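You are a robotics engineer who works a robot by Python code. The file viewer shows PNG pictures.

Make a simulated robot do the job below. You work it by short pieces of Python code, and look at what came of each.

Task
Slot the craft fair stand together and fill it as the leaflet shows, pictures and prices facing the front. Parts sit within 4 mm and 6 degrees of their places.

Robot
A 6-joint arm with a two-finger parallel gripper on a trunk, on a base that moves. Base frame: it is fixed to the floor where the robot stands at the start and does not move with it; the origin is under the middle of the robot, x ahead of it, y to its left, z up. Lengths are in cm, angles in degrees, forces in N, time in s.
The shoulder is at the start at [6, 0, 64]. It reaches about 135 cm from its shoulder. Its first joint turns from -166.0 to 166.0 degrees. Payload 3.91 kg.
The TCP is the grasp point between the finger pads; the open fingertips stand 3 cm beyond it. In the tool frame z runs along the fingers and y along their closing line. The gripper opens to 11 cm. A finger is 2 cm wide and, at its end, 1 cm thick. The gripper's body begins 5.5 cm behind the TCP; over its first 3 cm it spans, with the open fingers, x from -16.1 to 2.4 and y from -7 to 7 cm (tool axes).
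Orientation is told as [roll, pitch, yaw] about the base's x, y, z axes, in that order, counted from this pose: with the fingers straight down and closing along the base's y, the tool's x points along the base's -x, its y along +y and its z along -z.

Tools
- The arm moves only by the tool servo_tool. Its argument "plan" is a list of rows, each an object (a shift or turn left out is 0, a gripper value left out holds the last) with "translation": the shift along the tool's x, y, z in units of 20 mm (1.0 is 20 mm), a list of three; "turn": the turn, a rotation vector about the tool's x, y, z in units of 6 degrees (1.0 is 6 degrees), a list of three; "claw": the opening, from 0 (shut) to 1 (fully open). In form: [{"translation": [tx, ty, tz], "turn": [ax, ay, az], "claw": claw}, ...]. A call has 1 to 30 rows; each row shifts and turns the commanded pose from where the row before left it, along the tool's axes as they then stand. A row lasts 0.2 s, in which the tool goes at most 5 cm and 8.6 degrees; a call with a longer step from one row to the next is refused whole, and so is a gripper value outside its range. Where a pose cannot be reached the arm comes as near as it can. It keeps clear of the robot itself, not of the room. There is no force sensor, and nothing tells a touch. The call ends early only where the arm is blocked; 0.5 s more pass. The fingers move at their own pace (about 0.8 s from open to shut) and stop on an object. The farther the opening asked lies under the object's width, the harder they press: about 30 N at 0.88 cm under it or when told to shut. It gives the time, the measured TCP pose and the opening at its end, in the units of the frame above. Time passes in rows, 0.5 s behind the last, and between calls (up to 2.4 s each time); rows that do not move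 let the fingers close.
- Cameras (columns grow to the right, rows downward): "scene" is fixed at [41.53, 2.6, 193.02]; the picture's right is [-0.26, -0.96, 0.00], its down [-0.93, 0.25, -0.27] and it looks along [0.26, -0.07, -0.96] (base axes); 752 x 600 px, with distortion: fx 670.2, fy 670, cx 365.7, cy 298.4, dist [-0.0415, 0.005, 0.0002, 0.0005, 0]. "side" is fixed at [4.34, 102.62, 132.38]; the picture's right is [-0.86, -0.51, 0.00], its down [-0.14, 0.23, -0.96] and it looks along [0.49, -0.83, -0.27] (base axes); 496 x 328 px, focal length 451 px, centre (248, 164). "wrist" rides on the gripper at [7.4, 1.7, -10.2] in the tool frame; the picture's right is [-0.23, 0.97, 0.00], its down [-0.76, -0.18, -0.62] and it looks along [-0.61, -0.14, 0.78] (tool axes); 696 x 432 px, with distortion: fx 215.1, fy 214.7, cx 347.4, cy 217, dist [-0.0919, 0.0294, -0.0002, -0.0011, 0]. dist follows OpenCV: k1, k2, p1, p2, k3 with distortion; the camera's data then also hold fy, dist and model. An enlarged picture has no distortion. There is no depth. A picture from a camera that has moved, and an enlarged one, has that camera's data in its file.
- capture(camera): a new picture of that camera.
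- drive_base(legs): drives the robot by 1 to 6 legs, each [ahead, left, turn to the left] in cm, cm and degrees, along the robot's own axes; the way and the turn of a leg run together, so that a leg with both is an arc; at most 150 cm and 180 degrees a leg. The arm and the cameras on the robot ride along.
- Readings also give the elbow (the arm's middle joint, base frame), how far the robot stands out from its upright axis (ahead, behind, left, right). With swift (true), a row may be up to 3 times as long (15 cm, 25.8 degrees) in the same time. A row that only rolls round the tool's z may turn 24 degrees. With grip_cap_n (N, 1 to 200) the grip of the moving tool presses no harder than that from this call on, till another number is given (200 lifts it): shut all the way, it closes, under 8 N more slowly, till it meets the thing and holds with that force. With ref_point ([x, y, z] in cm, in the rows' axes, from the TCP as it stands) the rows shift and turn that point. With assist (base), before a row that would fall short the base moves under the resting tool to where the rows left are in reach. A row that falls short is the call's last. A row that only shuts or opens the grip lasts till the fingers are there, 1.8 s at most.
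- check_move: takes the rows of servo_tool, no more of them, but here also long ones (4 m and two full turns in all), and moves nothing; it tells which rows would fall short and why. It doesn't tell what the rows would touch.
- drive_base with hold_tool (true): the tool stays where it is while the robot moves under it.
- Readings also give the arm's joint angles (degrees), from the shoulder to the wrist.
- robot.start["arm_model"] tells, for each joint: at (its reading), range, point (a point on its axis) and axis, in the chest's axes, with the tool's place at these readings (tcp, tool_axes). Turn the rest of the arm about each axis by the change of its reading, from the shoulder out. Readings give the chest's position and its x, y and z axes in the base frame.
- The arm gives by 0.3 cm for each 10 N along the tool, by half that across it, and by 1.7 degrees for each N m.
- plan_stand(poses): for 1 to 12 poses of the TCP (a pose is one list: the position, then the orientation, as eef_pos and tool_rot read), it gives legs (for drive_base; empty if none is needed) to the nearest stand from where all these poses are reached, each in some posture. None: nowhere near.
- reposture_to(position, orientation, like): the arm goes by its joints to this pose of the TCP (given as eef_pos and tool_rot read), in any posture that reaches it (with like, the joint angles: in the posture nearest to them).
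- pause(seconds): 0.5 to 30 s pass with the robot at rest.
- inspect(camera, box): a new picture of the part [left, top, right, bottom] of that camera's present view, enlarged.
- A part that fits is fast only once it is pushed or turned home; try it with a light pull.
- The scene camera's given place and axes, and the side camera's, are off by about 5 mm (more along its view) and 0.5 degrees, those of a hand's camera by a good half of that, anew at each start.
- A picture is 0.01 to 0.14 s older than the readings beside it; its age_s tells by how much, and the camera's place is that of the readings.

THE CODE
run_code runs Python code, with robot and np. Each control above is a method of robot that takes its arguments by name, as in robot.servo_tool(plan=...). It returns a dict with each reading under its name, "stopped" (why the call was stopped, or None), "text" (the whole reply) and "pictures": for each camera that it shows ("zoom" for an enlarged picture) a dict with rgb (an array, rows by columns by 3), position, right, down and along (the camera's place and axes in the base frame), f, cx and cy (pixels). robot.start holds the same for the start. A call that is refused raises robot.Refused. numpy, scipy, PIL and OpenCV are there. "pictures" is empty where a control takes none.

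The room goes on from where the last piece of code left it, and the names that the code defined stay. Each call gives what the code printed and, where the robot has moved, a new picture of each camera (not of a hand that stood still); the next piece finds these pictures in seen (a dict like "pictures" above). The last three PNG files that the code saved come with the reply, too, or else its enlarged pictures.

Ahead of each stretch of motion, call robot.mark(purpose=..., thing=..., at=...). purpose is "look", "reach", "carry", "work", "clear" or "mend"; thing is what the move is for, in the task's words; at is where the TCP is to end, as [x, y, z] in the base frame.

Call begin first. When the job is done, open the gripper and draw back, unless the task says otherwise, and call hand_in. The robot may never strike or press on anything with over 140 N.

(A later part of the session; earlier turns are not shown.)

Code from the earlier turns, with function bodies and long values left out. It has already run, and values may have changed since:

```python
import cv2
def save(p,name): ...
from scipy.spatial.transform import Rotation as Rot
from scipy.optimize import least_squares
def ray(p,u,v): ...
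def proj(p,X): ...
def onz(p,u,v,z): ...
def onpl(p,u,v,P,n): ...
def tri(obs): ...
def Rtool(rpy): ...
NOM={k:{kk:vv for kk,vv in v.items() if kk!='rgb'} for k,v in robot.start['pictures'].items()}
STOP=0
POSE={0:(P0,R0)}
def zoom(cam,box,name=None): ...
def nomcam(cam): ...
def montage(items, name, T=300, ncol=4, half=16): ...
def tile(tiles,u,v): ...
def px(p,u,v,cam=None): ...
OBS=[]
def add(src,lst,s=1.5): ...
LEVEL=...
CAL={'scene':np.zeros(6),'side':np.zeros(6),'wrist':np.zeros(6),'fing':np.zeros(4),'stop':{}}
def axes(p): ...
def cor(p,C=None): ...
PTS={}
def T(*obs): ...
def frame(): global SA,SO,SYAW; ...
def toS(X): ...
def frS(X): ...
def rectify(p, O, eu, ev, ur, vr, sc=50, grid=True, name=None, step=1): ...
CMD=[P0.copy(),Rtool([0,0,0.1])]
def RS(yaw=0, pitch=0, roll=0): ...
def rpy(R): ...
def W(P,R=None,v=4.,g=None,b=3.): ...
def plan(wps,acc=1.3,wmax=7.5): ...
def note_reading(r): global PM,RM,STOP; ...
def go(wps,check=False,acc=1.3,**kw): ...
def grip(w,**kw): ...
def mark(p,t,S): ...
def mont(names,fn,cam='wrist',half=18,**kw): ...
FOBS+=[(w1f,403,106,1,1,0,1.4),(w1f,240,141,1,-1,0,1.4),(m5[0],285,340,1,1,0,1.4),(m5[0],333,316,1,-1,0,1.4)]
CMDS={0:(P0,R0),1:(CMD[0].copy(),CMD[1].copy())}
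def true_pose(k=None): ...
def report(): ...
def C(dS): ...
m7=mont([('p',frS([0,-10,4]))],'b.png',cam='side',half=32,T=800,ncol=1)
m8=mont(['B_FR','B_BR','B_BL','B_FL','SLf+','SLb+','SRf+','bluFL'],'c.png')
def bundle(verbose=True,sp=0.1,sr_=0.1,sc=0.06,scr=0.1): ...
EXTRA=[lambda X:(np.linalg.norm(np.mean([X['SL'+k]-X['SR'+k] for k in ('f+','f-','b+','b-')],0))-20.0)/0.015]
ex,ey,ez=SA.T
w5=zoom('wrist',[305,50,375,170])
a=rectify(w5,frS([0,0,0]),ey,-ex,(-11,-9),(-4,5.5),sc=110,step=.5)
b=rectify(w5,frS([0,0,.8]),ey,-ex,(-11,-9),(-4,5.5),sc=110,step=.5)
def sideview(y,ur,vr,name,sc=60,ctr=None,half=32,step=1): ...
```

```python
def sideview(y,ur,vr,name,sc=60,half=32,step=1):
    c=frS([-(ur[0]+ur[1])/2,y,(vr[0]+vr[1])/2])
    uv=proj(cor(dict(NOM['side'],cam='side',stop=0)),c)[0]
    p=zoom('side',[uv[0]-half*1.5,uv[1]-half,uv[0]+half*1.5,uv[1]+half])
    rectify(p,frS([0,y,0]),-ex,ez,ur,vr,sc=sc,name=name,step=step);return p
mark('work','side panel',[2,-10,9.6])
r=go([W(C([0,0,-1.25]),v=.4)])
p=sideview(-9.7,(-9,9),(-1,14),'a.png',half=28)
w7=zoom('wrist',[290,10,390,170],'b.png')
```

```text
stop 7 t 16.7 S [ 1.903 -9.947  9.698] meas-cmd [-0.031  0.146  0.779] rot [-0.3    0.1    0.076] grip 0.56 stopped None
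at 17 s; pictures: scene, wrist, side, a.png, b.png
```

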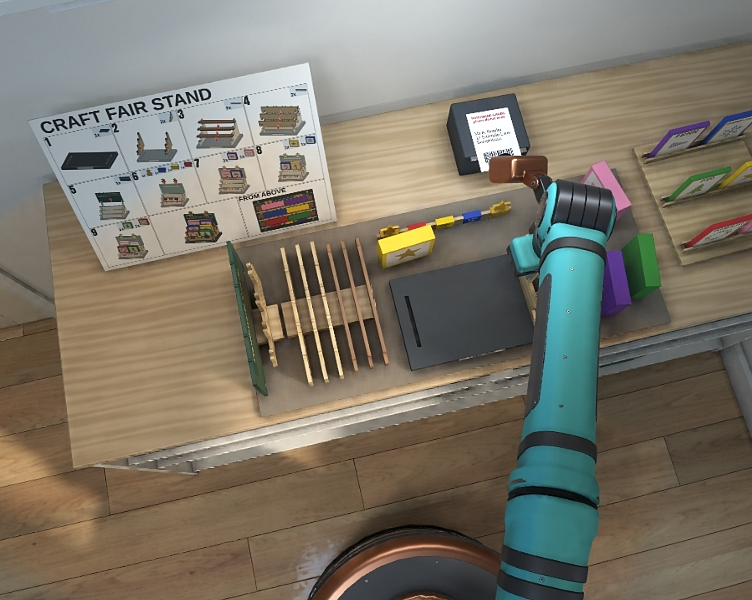

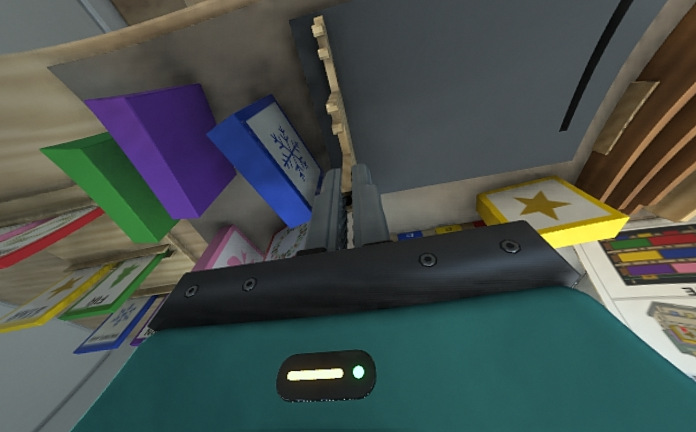

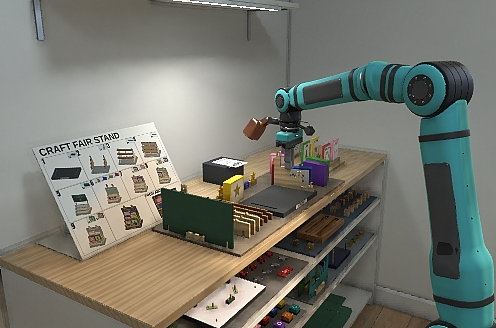

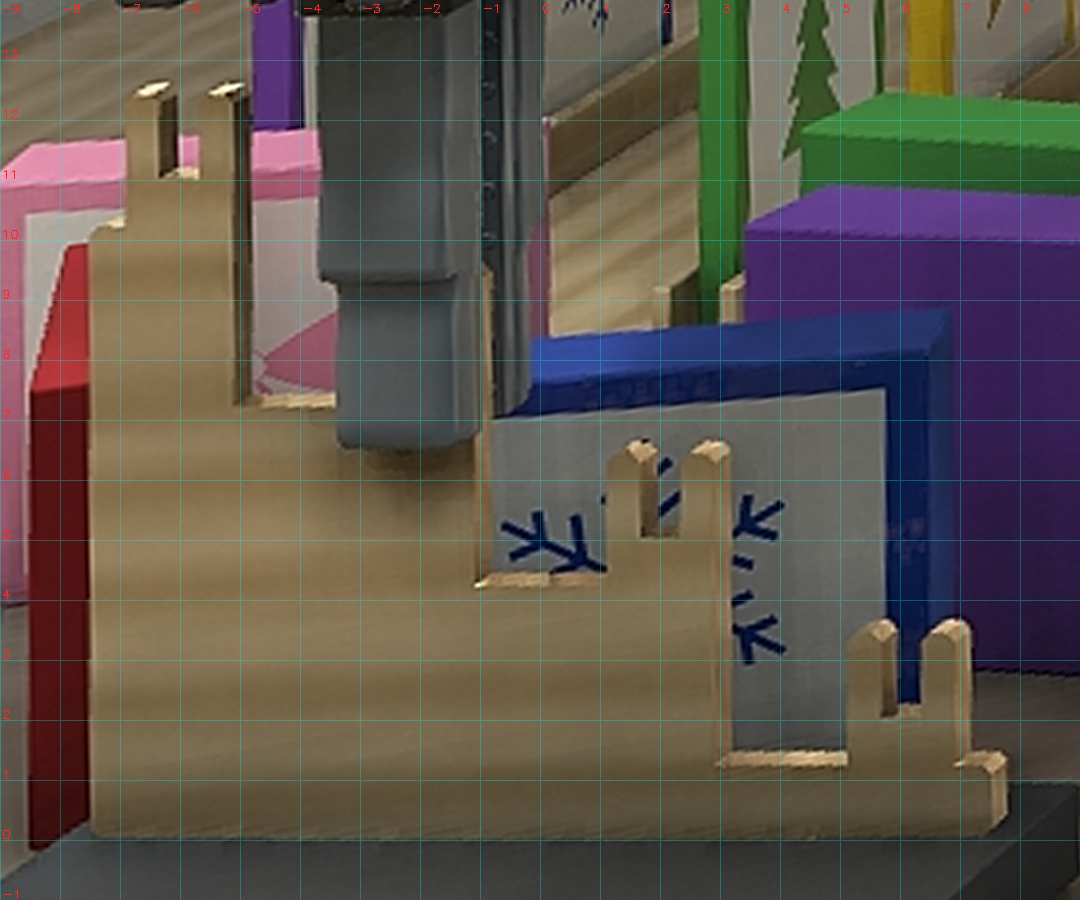

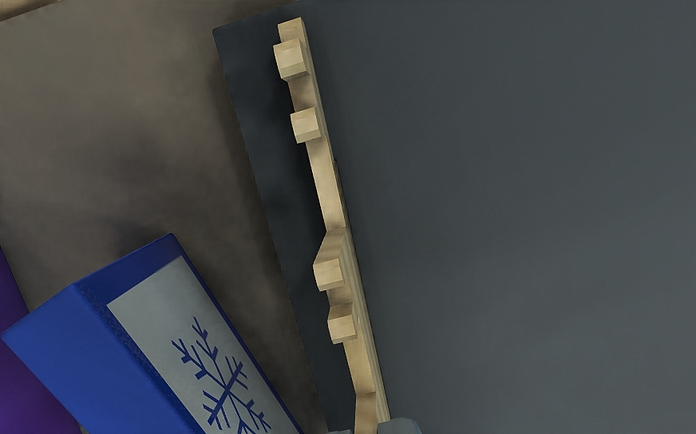

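```python
def shift(pa,pb,X,h=20):
    # vertical/horizontal shift (cm) of the patch round X between two same-camera pictures
    out=[]
    for p in (pa,pb):
        q=cor(p);s=np.linalg.norm(X-q['position'])
        im=rectify(p,X,q['right'],-q['down'],(-h/20,h/20),(-h/20,h/20),sc=40,grid=False)
        out.append(cv2.GaussianBlur(cv2.cvtColor(im,cv2.COLOR_RGB2GRAY).astype(np.float32),(0,0),1.5))
    w=np.eye(2,3,dtype=np.float32)
    try: cc,w=cv2.findTransformECC(out[0],out[1],w,cv2.MOTION_TRANSLATION,(3,100,1e-6),None,1)
    except Exception as e: return None
    return np.array([w[0,2],-w[1,2]])/40,round(cc,3)
pa=p
r=go([W(C([0,0,0.68]),v=.4)])
pb=sideview(-9.7,(-9,9),(-1,14),'a.png',half=28)
for n,X in [('fork',[-6,-9.7,2.6]),('notch',[0,-9.7,4.2]),('finger',[2,-8.7,7]),('baseFR',[-8,-12.2,-.6])]: print(n,shift(pa,pb,frS(X),h=12))
```

```text
stop 8 t 17.3 S [ 1.913 -9.947  9.698] meas-cmd [-0.021  0.147  0.099] rot [-0.2    0.1   -0.024] grip 0.56 stopped None
fork (array([-0.004,  0.011], dtype=float32), 0.973)
notch (array([0.001, 0.001], dtype=float32), 0.998)
finger (array([-0.001, -0.   ], dtype=float32), 0.978)
baseFR (array([-0.   , -0.013], dtype=float32), 0.988)
at 17 s; pictures: scene, wrist, side, a.png
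```

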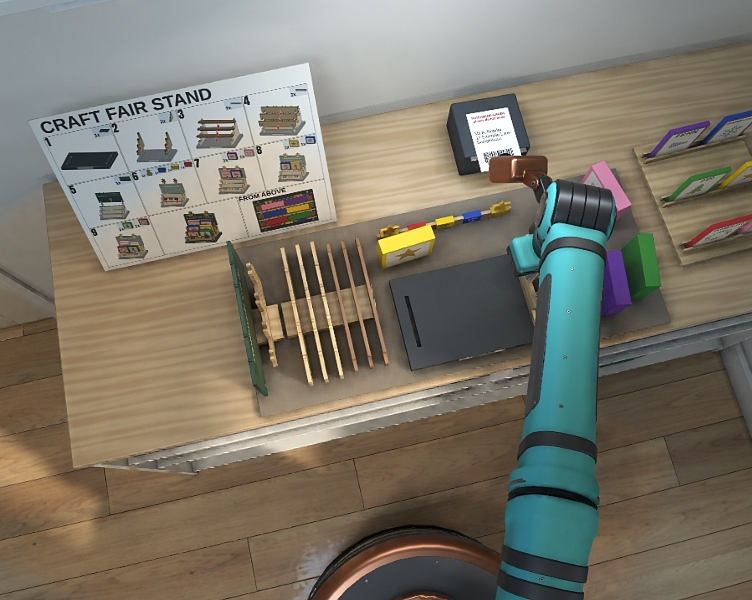

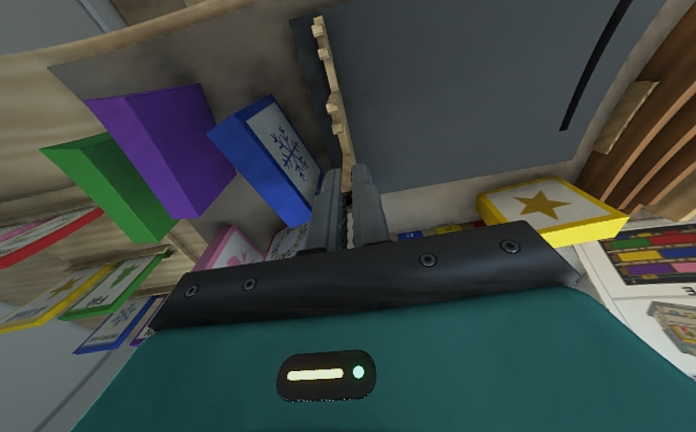

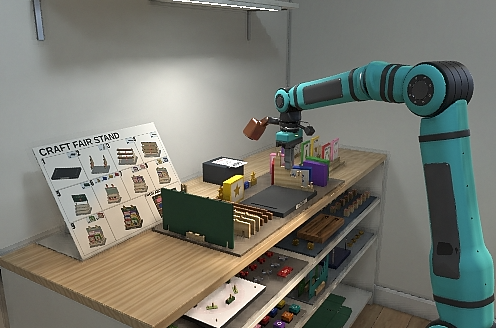

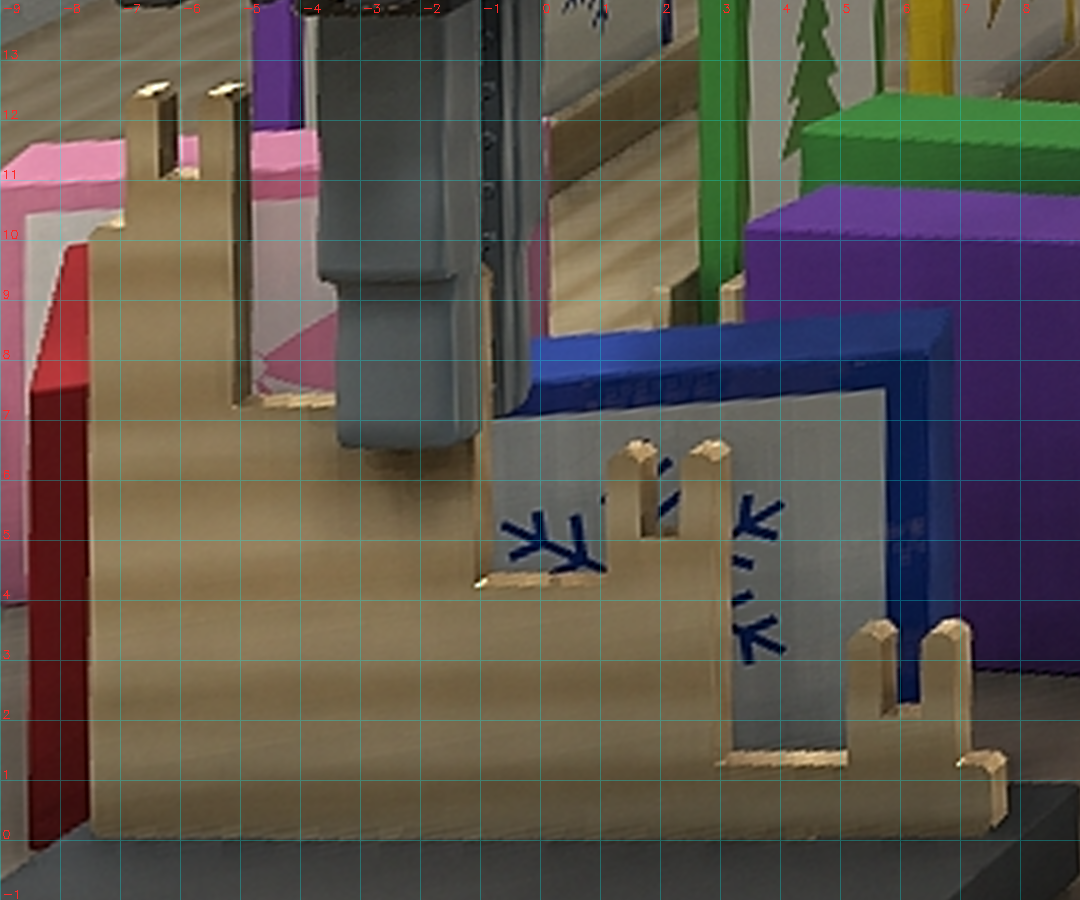

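```python
mark('clear','side panel',[2,-10,16])
r=grip(1.15)
G2=CMDS[4][0]+2.58*ey
mark('reach','side panel',toS(G2))
r=go([W(C([0,0,4]),v=2.5,b=0),W(C([0,0,9]),b=3),W(G2+8.5*ez-6*ey,b=4),W(G2+6.3*ez)])
CMDS[STOP]=(CMD[0].copy(),CMD[1].copy())
def cmdpic(p,off=None):
    # the wrist picture placed by the commanded pose (plus the mean offset) instead of the noisy reading
    k=p['stop']
    if p['cam']=='wrist' and k not in OBSSTOPS():
        P,R=POSE[k];o=CAL['off'] if off is None else off
        CAL['stop'][k]=np.r_[(CMDS[k][0]+o[:3]-P)*.75,0,0,0]
    return p
def OBSSTOPS(): return set(o[1]['stop'] for o in OBS if o[1]['cam']=='wrist')
def toolview(p,z,xr,yr,sc=100,step=.5,name=None):
    # plane at tool depth z; right = tool +y, up = tool +x
    P,R=true_pose(p['stop']);return rectify(p,P+R[:,2]*z,R[:,1],R[:,0],yr,xr,sc=sc,step=step,name=name)
wa=cmdpic(zoom('wrist',[300,10,390,110]));wb=cmdpic(zoom('wrist',[310,100,400,200]))
zt=toS(true_pose()[0])[2];print(zt)
save(np.vstack([toolview(wa,zt-2.7,(6.5,9.5),(-3,4)),toolview(wa,zt-5.7,(2.5,5.5),(-3,4)),toolview(wb,zt-8.7,(-1.5,1.5),(-3,4))]),'a.png')
```

```text
stop 9 t 17.9 S [  2.027 -10.063   9.748] meas-cmd [0.093 0.03  0.149] rot [-0.2    0.2   -0.024] grip 1.16 stopped None
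stop 10 t 22.6 S [ 7.096 34.139 15.448] meas-cmd [-0.028  0.1    0.234] rot [-0.2    0.2   -0.024] grip 1.16 stopped None
15.374357120978644
at 23 s; pictures: scene, wrist, side, a.png
```

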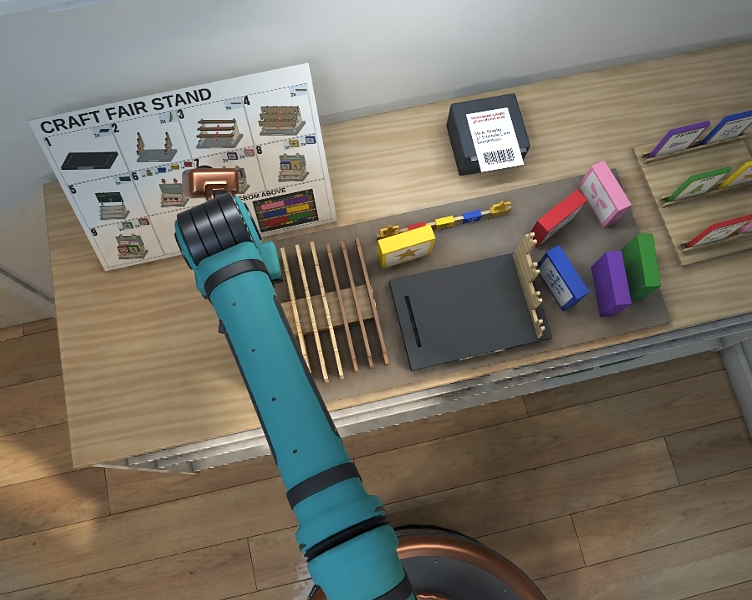

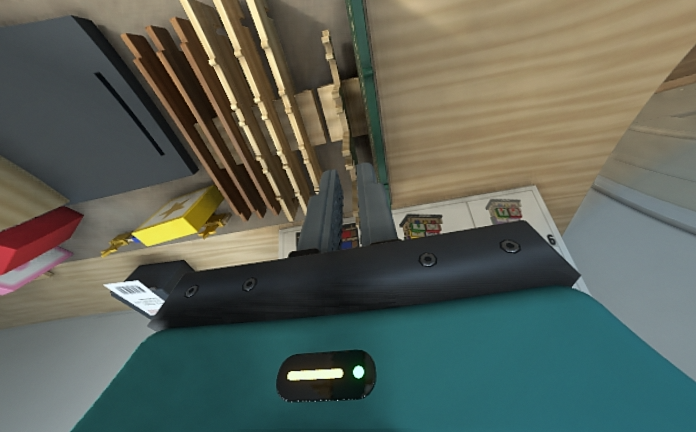

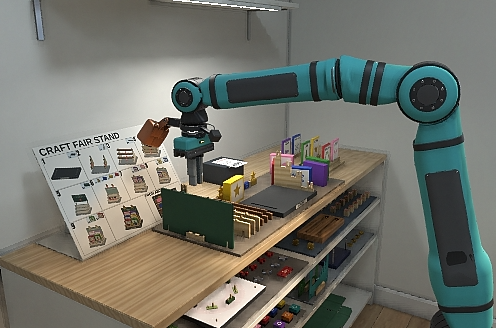

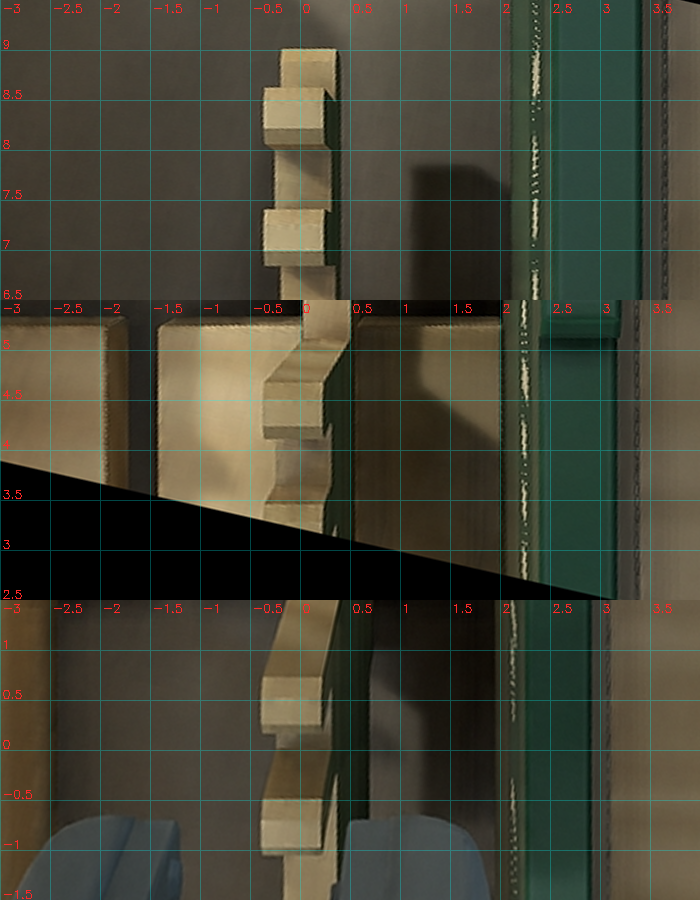

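```python
r=go([W(C([0.05,-0.08,-1.5]),v=2,b=0),W(C([0.05,-0.08,-6.3]),v=2)])
r=grip(0)
print(toS(CMD[0]))
assert 0.45<r['grip_width']<0.7
mark('carry','side panel',[2,10,9.5])
r=go([W(C([0,0,2.5]),v=1.5,b=0),W(C([0,0,7.5]),b=2.5),W(frS([1.93,22,16.3]),b=4),W(frS([1.93,9.92,15.5]),b=3),W(frS([1.93,9.92,11.4]),v=2)])
CMDS[STOP]=(CMD[0].copy(),CMD[1].copy())
w5=cmdpic(zoom('wrist',[305,50,375,170]))
a=rectify(w5,frS([0,0,0]),ey,-ex,(9,11),(-4,5.5),sc=110,step=.5)
b=rectify(w5,frS([0,0,.8]),ey,-ex,(9,11),(-4,5.5),sc=110,step=.5)
save(np.hstack([a,b]),'a.png')
p=sideview(10.3,(-9,9),(-1,15),'b.png')
m9=mont(['B_FL','B_BR','B_BL','SLf+'],'c.png')
```

```text
code17:26: RuntimeWarning: divide by zero encountered in divide
  tt=np.r_[0,np.cumsum(2*ds/(v[1:]+v[:-1]))];N=max(1,int(np.ceil(tt[-1]-1e-6)))
Traceback (most recent call last):
  File "code30", line 2, in <module>
    r=go([W(C([0.05,-0.08,-1.5]),v=2,b=0),W(C([0.05,-0.08,-6.3]),v=2)])
  File "code17", line 45, in go
    rows,Pk,Rk,Gk=plan(wps,acc=acc)
                  ~~~~^^^^^^^^^^^^^
  File "code17", line 26, in plan
    tt=np.r_[0,np.cumsum(2*ds/(v[1:]+v[:-1]))];N=max(1,int(np.ceil(tt[-1]-1e-6)))
                                                       ~~~^^^^^^^^^^^^^^^^^^^^^^
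OverflowError: cannot convert float infinity to integer
at 23 s; pictures: none, as the robot has not moved
```

```python
def W(P,R=None,v=4.,g=None,b=3.): return dict(P=np.array(P,float),R=R,v=float(v),g=g,b=float(b))
r=go([W(C([0.05,-0.08,-1.5]),v=2,b=0),W(C([0.05,-0.08,-6.3]),v=2)])
r=grip(0)
print(toS(CMD[0]))
assert 0.45<r['grip_width']<0.7
mark('carry','side panel',[2,10,9.5])
r=go([W(C([0,0,2.5]),v=1.5,b=0),W(C([0,0,7.5]),b=2.5),W(frS([1.93,22,16.3]),b=4),W(frS([1.93,9.92,15.5]),b=3),W(frS([1.93,9.92,11.4]),v=2)])
CMDS[STOP]=(CMD[0].copy(),CMD[1].copy())
w5=cmdpic(zoom('wrist',[305,50,375,170]))
a=rectify(w5,frS([0,0,0]),ey,-ex,(9,11),(-4,5.5),sc=110,step=.5)
b=rectify(w5,frS([0,0,.8]),ey,-ex,(9,11),(-4,5.5),sc=110,step=.5)
save(np.hstack([a,b]),'a.png')
p=sideview(10.3,(-9,9),(-1,15),'b.png')
m9=mont(['B_FL','B_BR','B_BL','SLf+'],'c.png')
```

```text
stop 11 t 24.1 S [ 7.37  34.018  9.058] meas-cmd [0.196 0.059 0.144] rot [-0.2    0.2   -0.024] grip 1.16 stopped None
stop 12 t 24.6 S [ 7.382 33.969  9.068] meas-cmd [0.208 0.009 0.154] rot [0.2   0.2   0.076] grip 0.56 stopped None
[ 7.174 33.959  8.913]
stop 13 t 28.3 S [ 1.914  9.964 11.538] meas-cmd [-0.016  0.044  0.138] rot [ 0.1    0.2   -0.024] grip 0.56 stopped None
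at 28 s; pictures: scene, wrist, side, a.png, b.png, c.png
```

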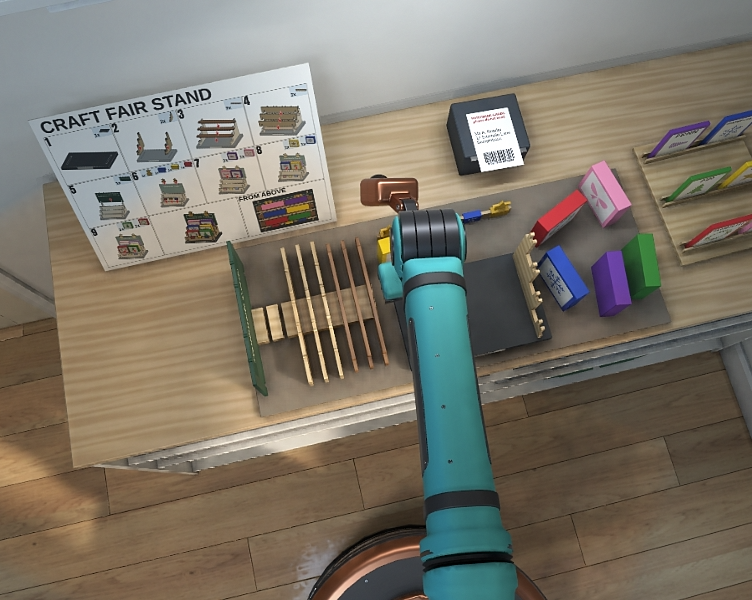

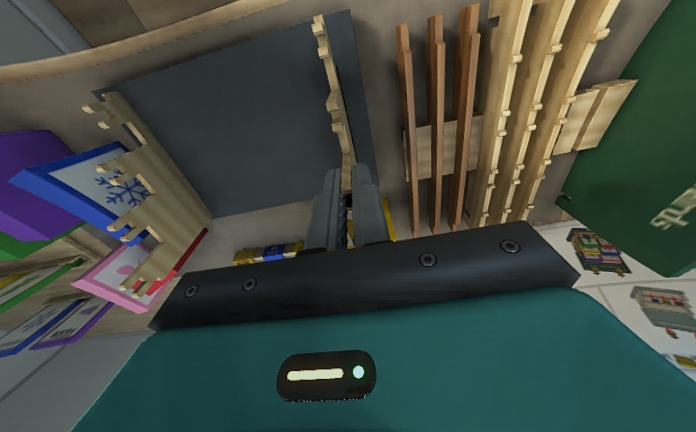

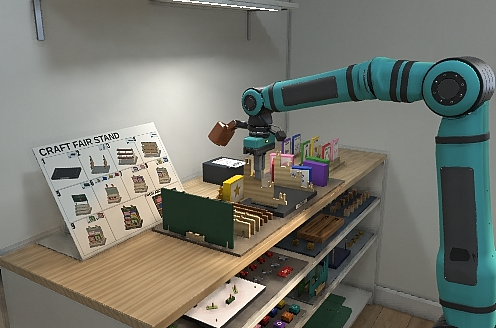

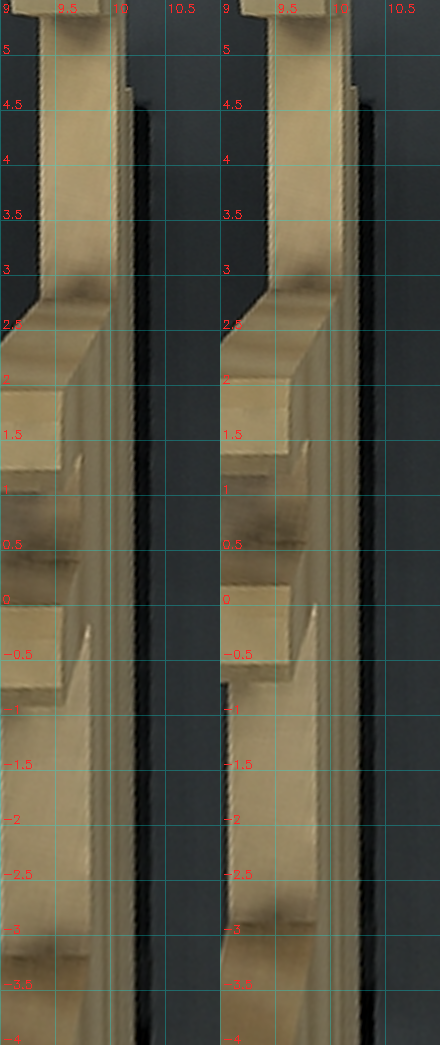

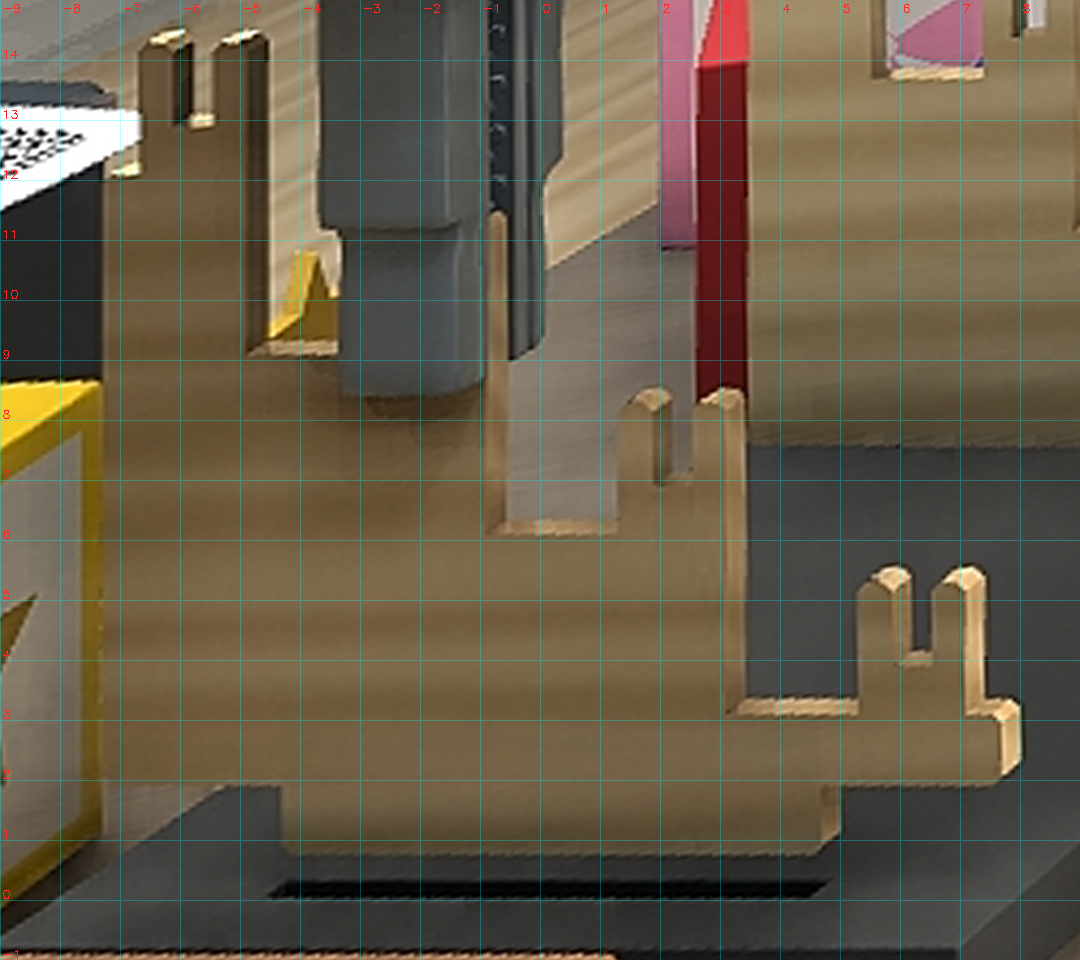

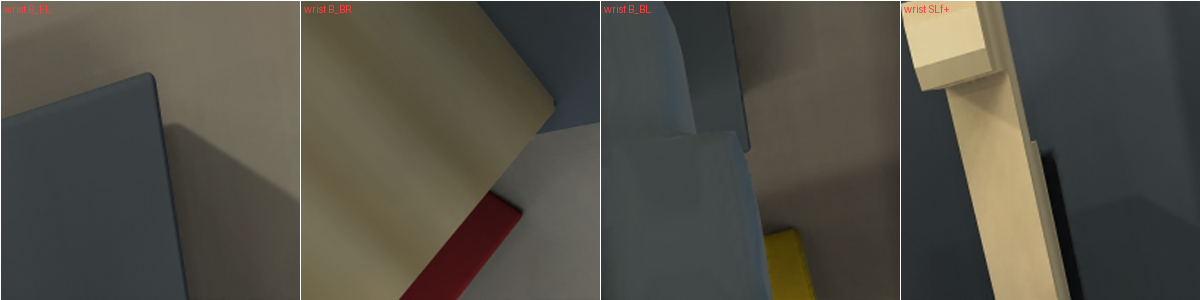

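```python
mark('work','side panel',[2,10,9.6])
r=go([W(C([0.16,0.06,-0.35]),v=.5,b=0),W(C([0.16,0.06,-1.3]),v=.4,b=0),W(C([0.16,0.06,-2.45]),v=.4)])
pa=sideview(10.3,(-9,9),(-1,14),'a.png',half=28)
```

```text
stop 14 t 30.0 S [2.093 9.99  9.758] meas-cmd [0.003 0.01  0.808] rot [ 0.1    0.2   -0.024] grip 0.56 stopped None
at 30 s; pictures: scene, wrist, side, a.png
```

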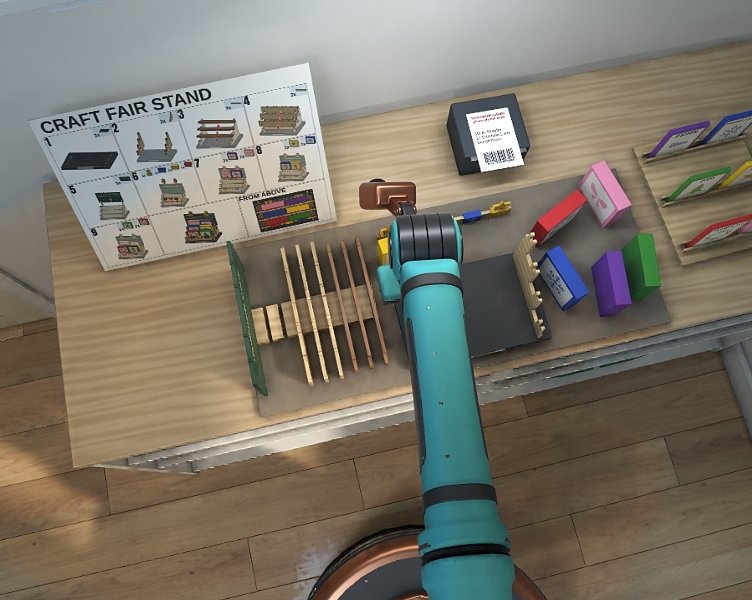

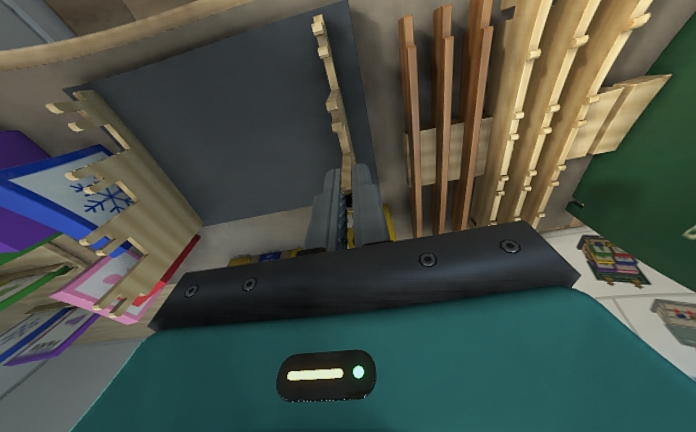

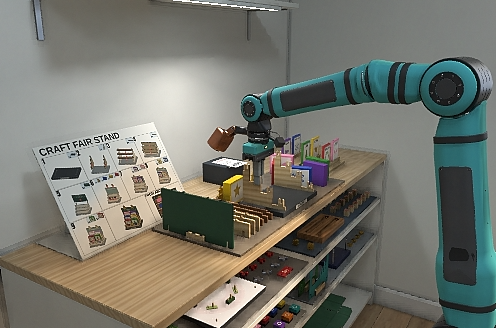

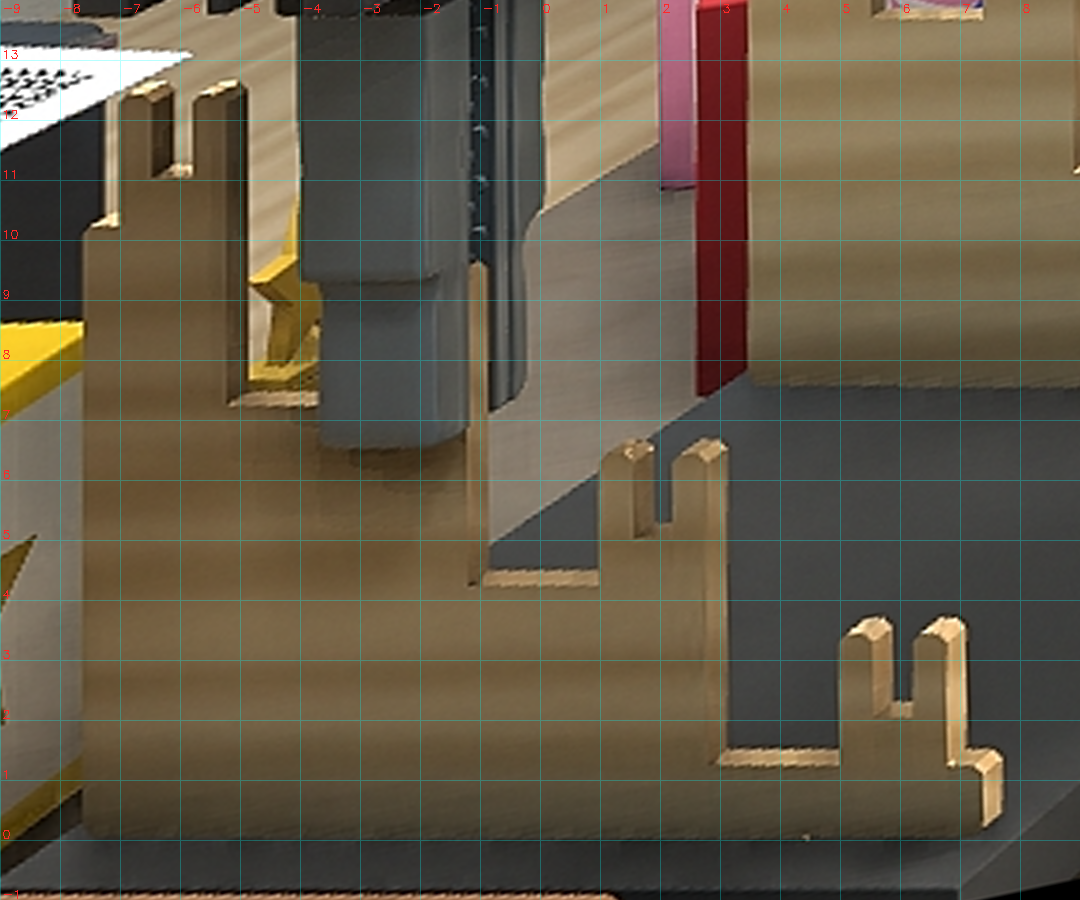

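```python
r=go([W(C([0,0,0.72]),v=.4)])
pb=sideview(10.3,(-9,9),(-1,14),None,half=28)
for n,X in [('fork',[-6,10.3,2.6]),('notch',[0,10.3,4.2]),('finger',[2,11.3,7]),('baseFL',[-8,12.2,-.6])]: print(n,shift(pa,pb,frS(X),h=12))
ss=zoom('scene',[300,230,400,380])
rectify(ss,frS([0,0,1.42]),-ey,ex,(-30,-13),(-8,18),sc=40,name='a.png')
```

```text
stop 15 t 30.9 S [ 2.152 10.012  9.878] meas-cmd [0.062 0.032 0.208] rot [ 0.1    0.3   -0.024] grip 0.56 stopped None
fork (array([0.001, 0.143], dtype=float32), 0.886)
notch (array([0.112, 0.111], dtype=float32), 0.985)
finger (array([0.012, 0.127], dtype=float32), 0.986)
baseFL (array([-0.001, -0.   ], dtype=float32), 1.0)
at 31 s; pictures: scene, wrist, side, a.png
```

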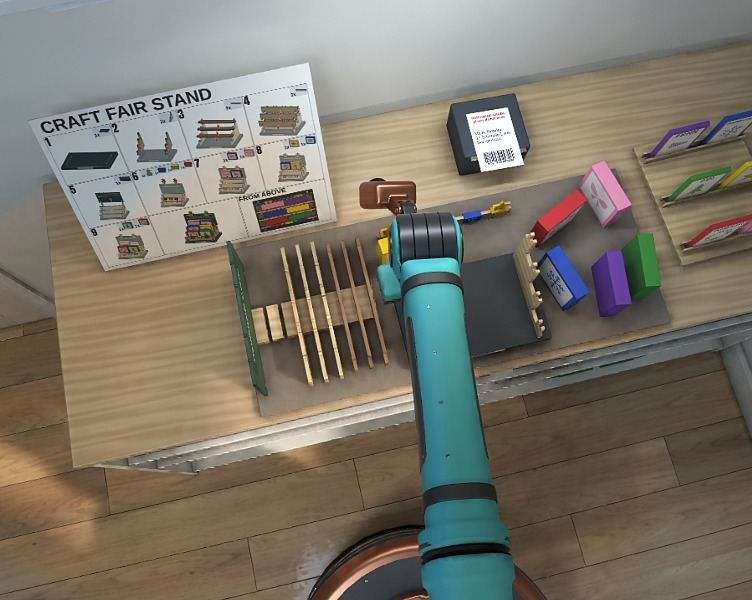

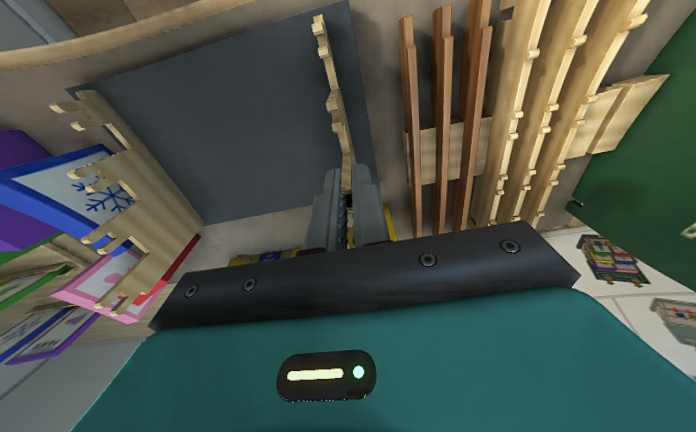

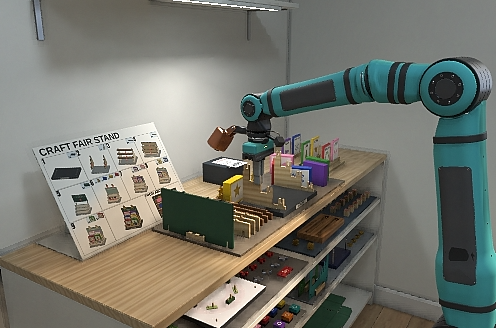

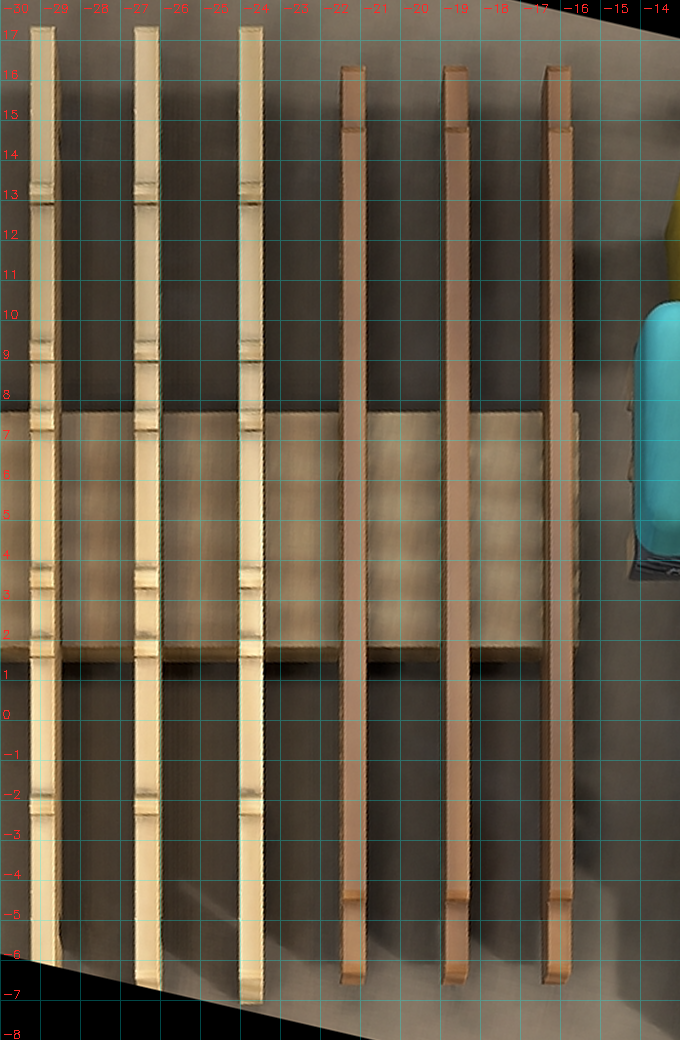

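```python
CMDS_tmp=dict(CMDS);CMDS[STOP]=(CMD[0].copy(),CMD[1].copy())
w8=cmdpic(zoom('wrist',[290,0,390,170]))
a=rectify(w8,frS([0,0,0]),ey,-ex,(8.5,12.5),(0,8.5),sc=110,step=.5)
CMDS[7]=(POSE[7][0]-CAL['off'][:3],POSE[7][1])
b=rectify(w7,frS([0,0,0]),ey,-ex,(-12.5,-8.5),(0,8.5),sc=110,step=.5)
del CMDS[7]
save(np.hstack([a,b]),'a.png')
sz=zoom('wrist',[305,0,365,40],'b.png')
rectify(pb,frS([0,10.3,0]),-ex,ez,(-9,9),(-1,14),sc=60,name='c.png')
```

```text
at 31 s; pictures: a.png, b.png, c.png
```

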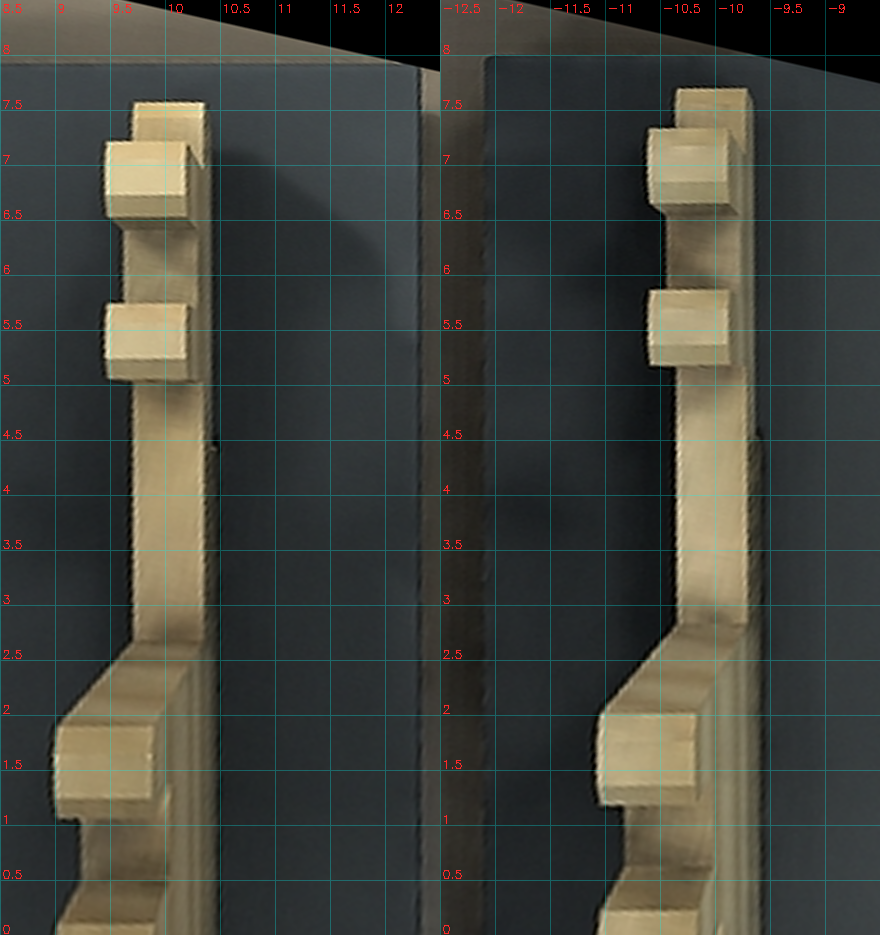

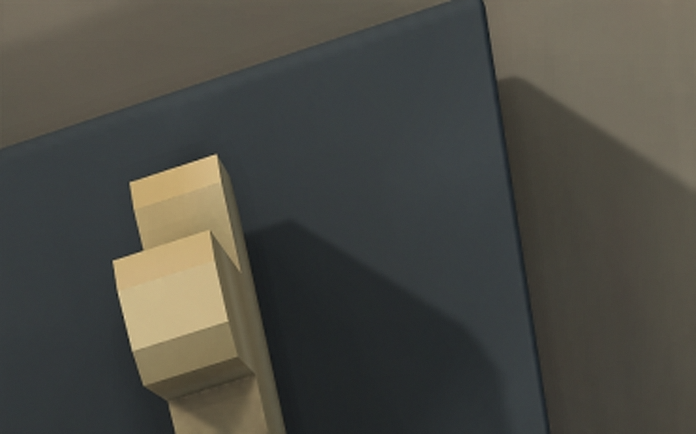

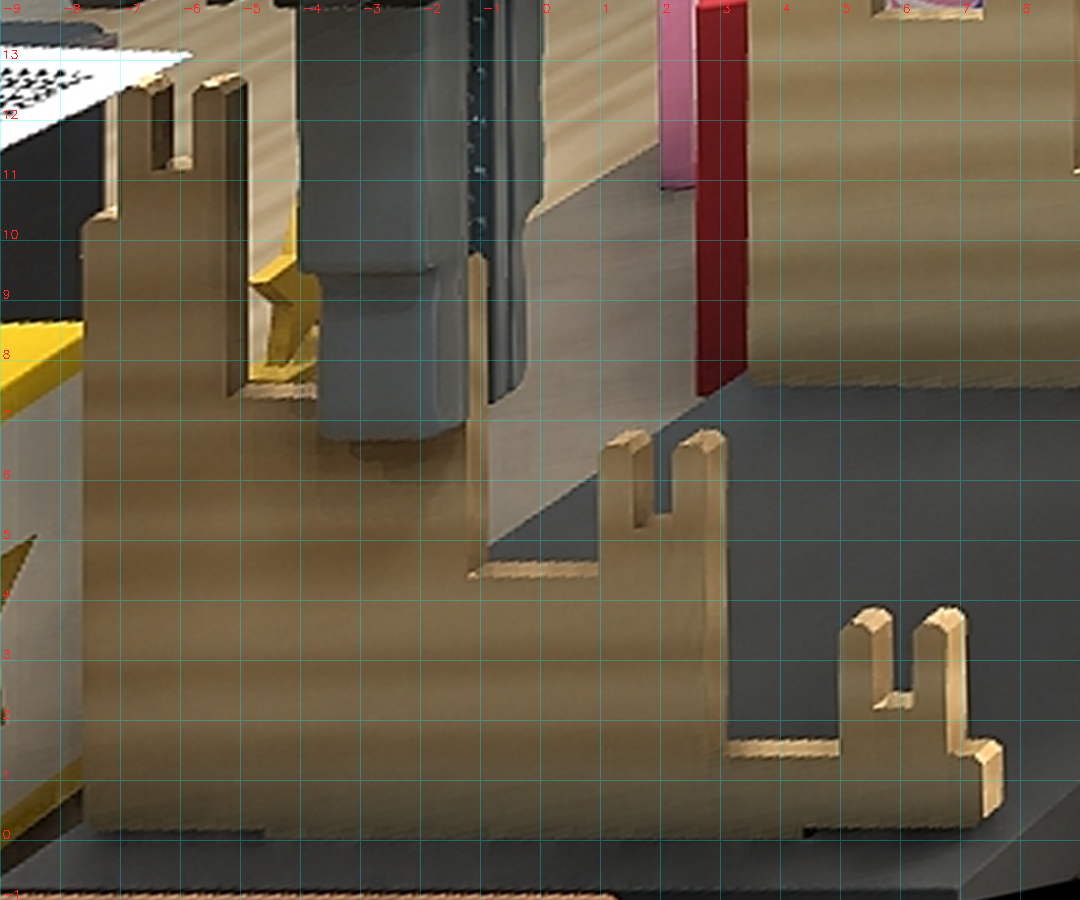

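```python
mark('mend','side panel',[2,10,9.6])
zh=toS(CMD[0])[2]-0.13
r=go([W(C([0,0,1.3]),v=.7)])
r=go([W(C([-0.06,-0.03,-0.15]),v=.4,b=0),W(C([-0.06,-0.03,-1.43-0.8]),v=.45)])
pa=sideview(10.3,(-9,9),(-1,14),'a.png',half=28)
r=go([W(C([0,0,0.95]),v=.45)])
pb=sideview(10.3,(-9,9),(-1,14),'b.png',half=28)
for n,X in [('fork',[-6,10.3,2.6]),('notch',[-1.5,10.3,4.6]),('finger',[2,11.3,7]),('baseFL',[-8,12.2,-.6])]: print(n,shift(pa,pb,frS(X),h=12))
```

```text
stop 16 t 31.7 S [ 2.114 10.261 11.238] meas-cmd [0.024 0.281 0.268] rot [ 0.1    0.2   -0.024] grip 0.56 stopped None
stop 17 t 33.3 S [ 2.068 10.129 10.218] meas-cmd [0.038 0.179 1.478] rot [ 0.2   -0.2   -0.024] grip 0.52 stopped None
stop 18 t 34.2 S [ 2.201 10.054 10.208] meas-cmd [0.171 0.104 0.518] rot [0.3   0.    0.076] grip 0.57 stopped None
fork None
notch None
finger (array([-0.018, -0.041], dtype=float32), 0.987)
baseFL (array([-0.003, -0.   ], dtype=float32), 1.0)
at 34 s; pictures: scene, wrist, side, a.png, b.png
```

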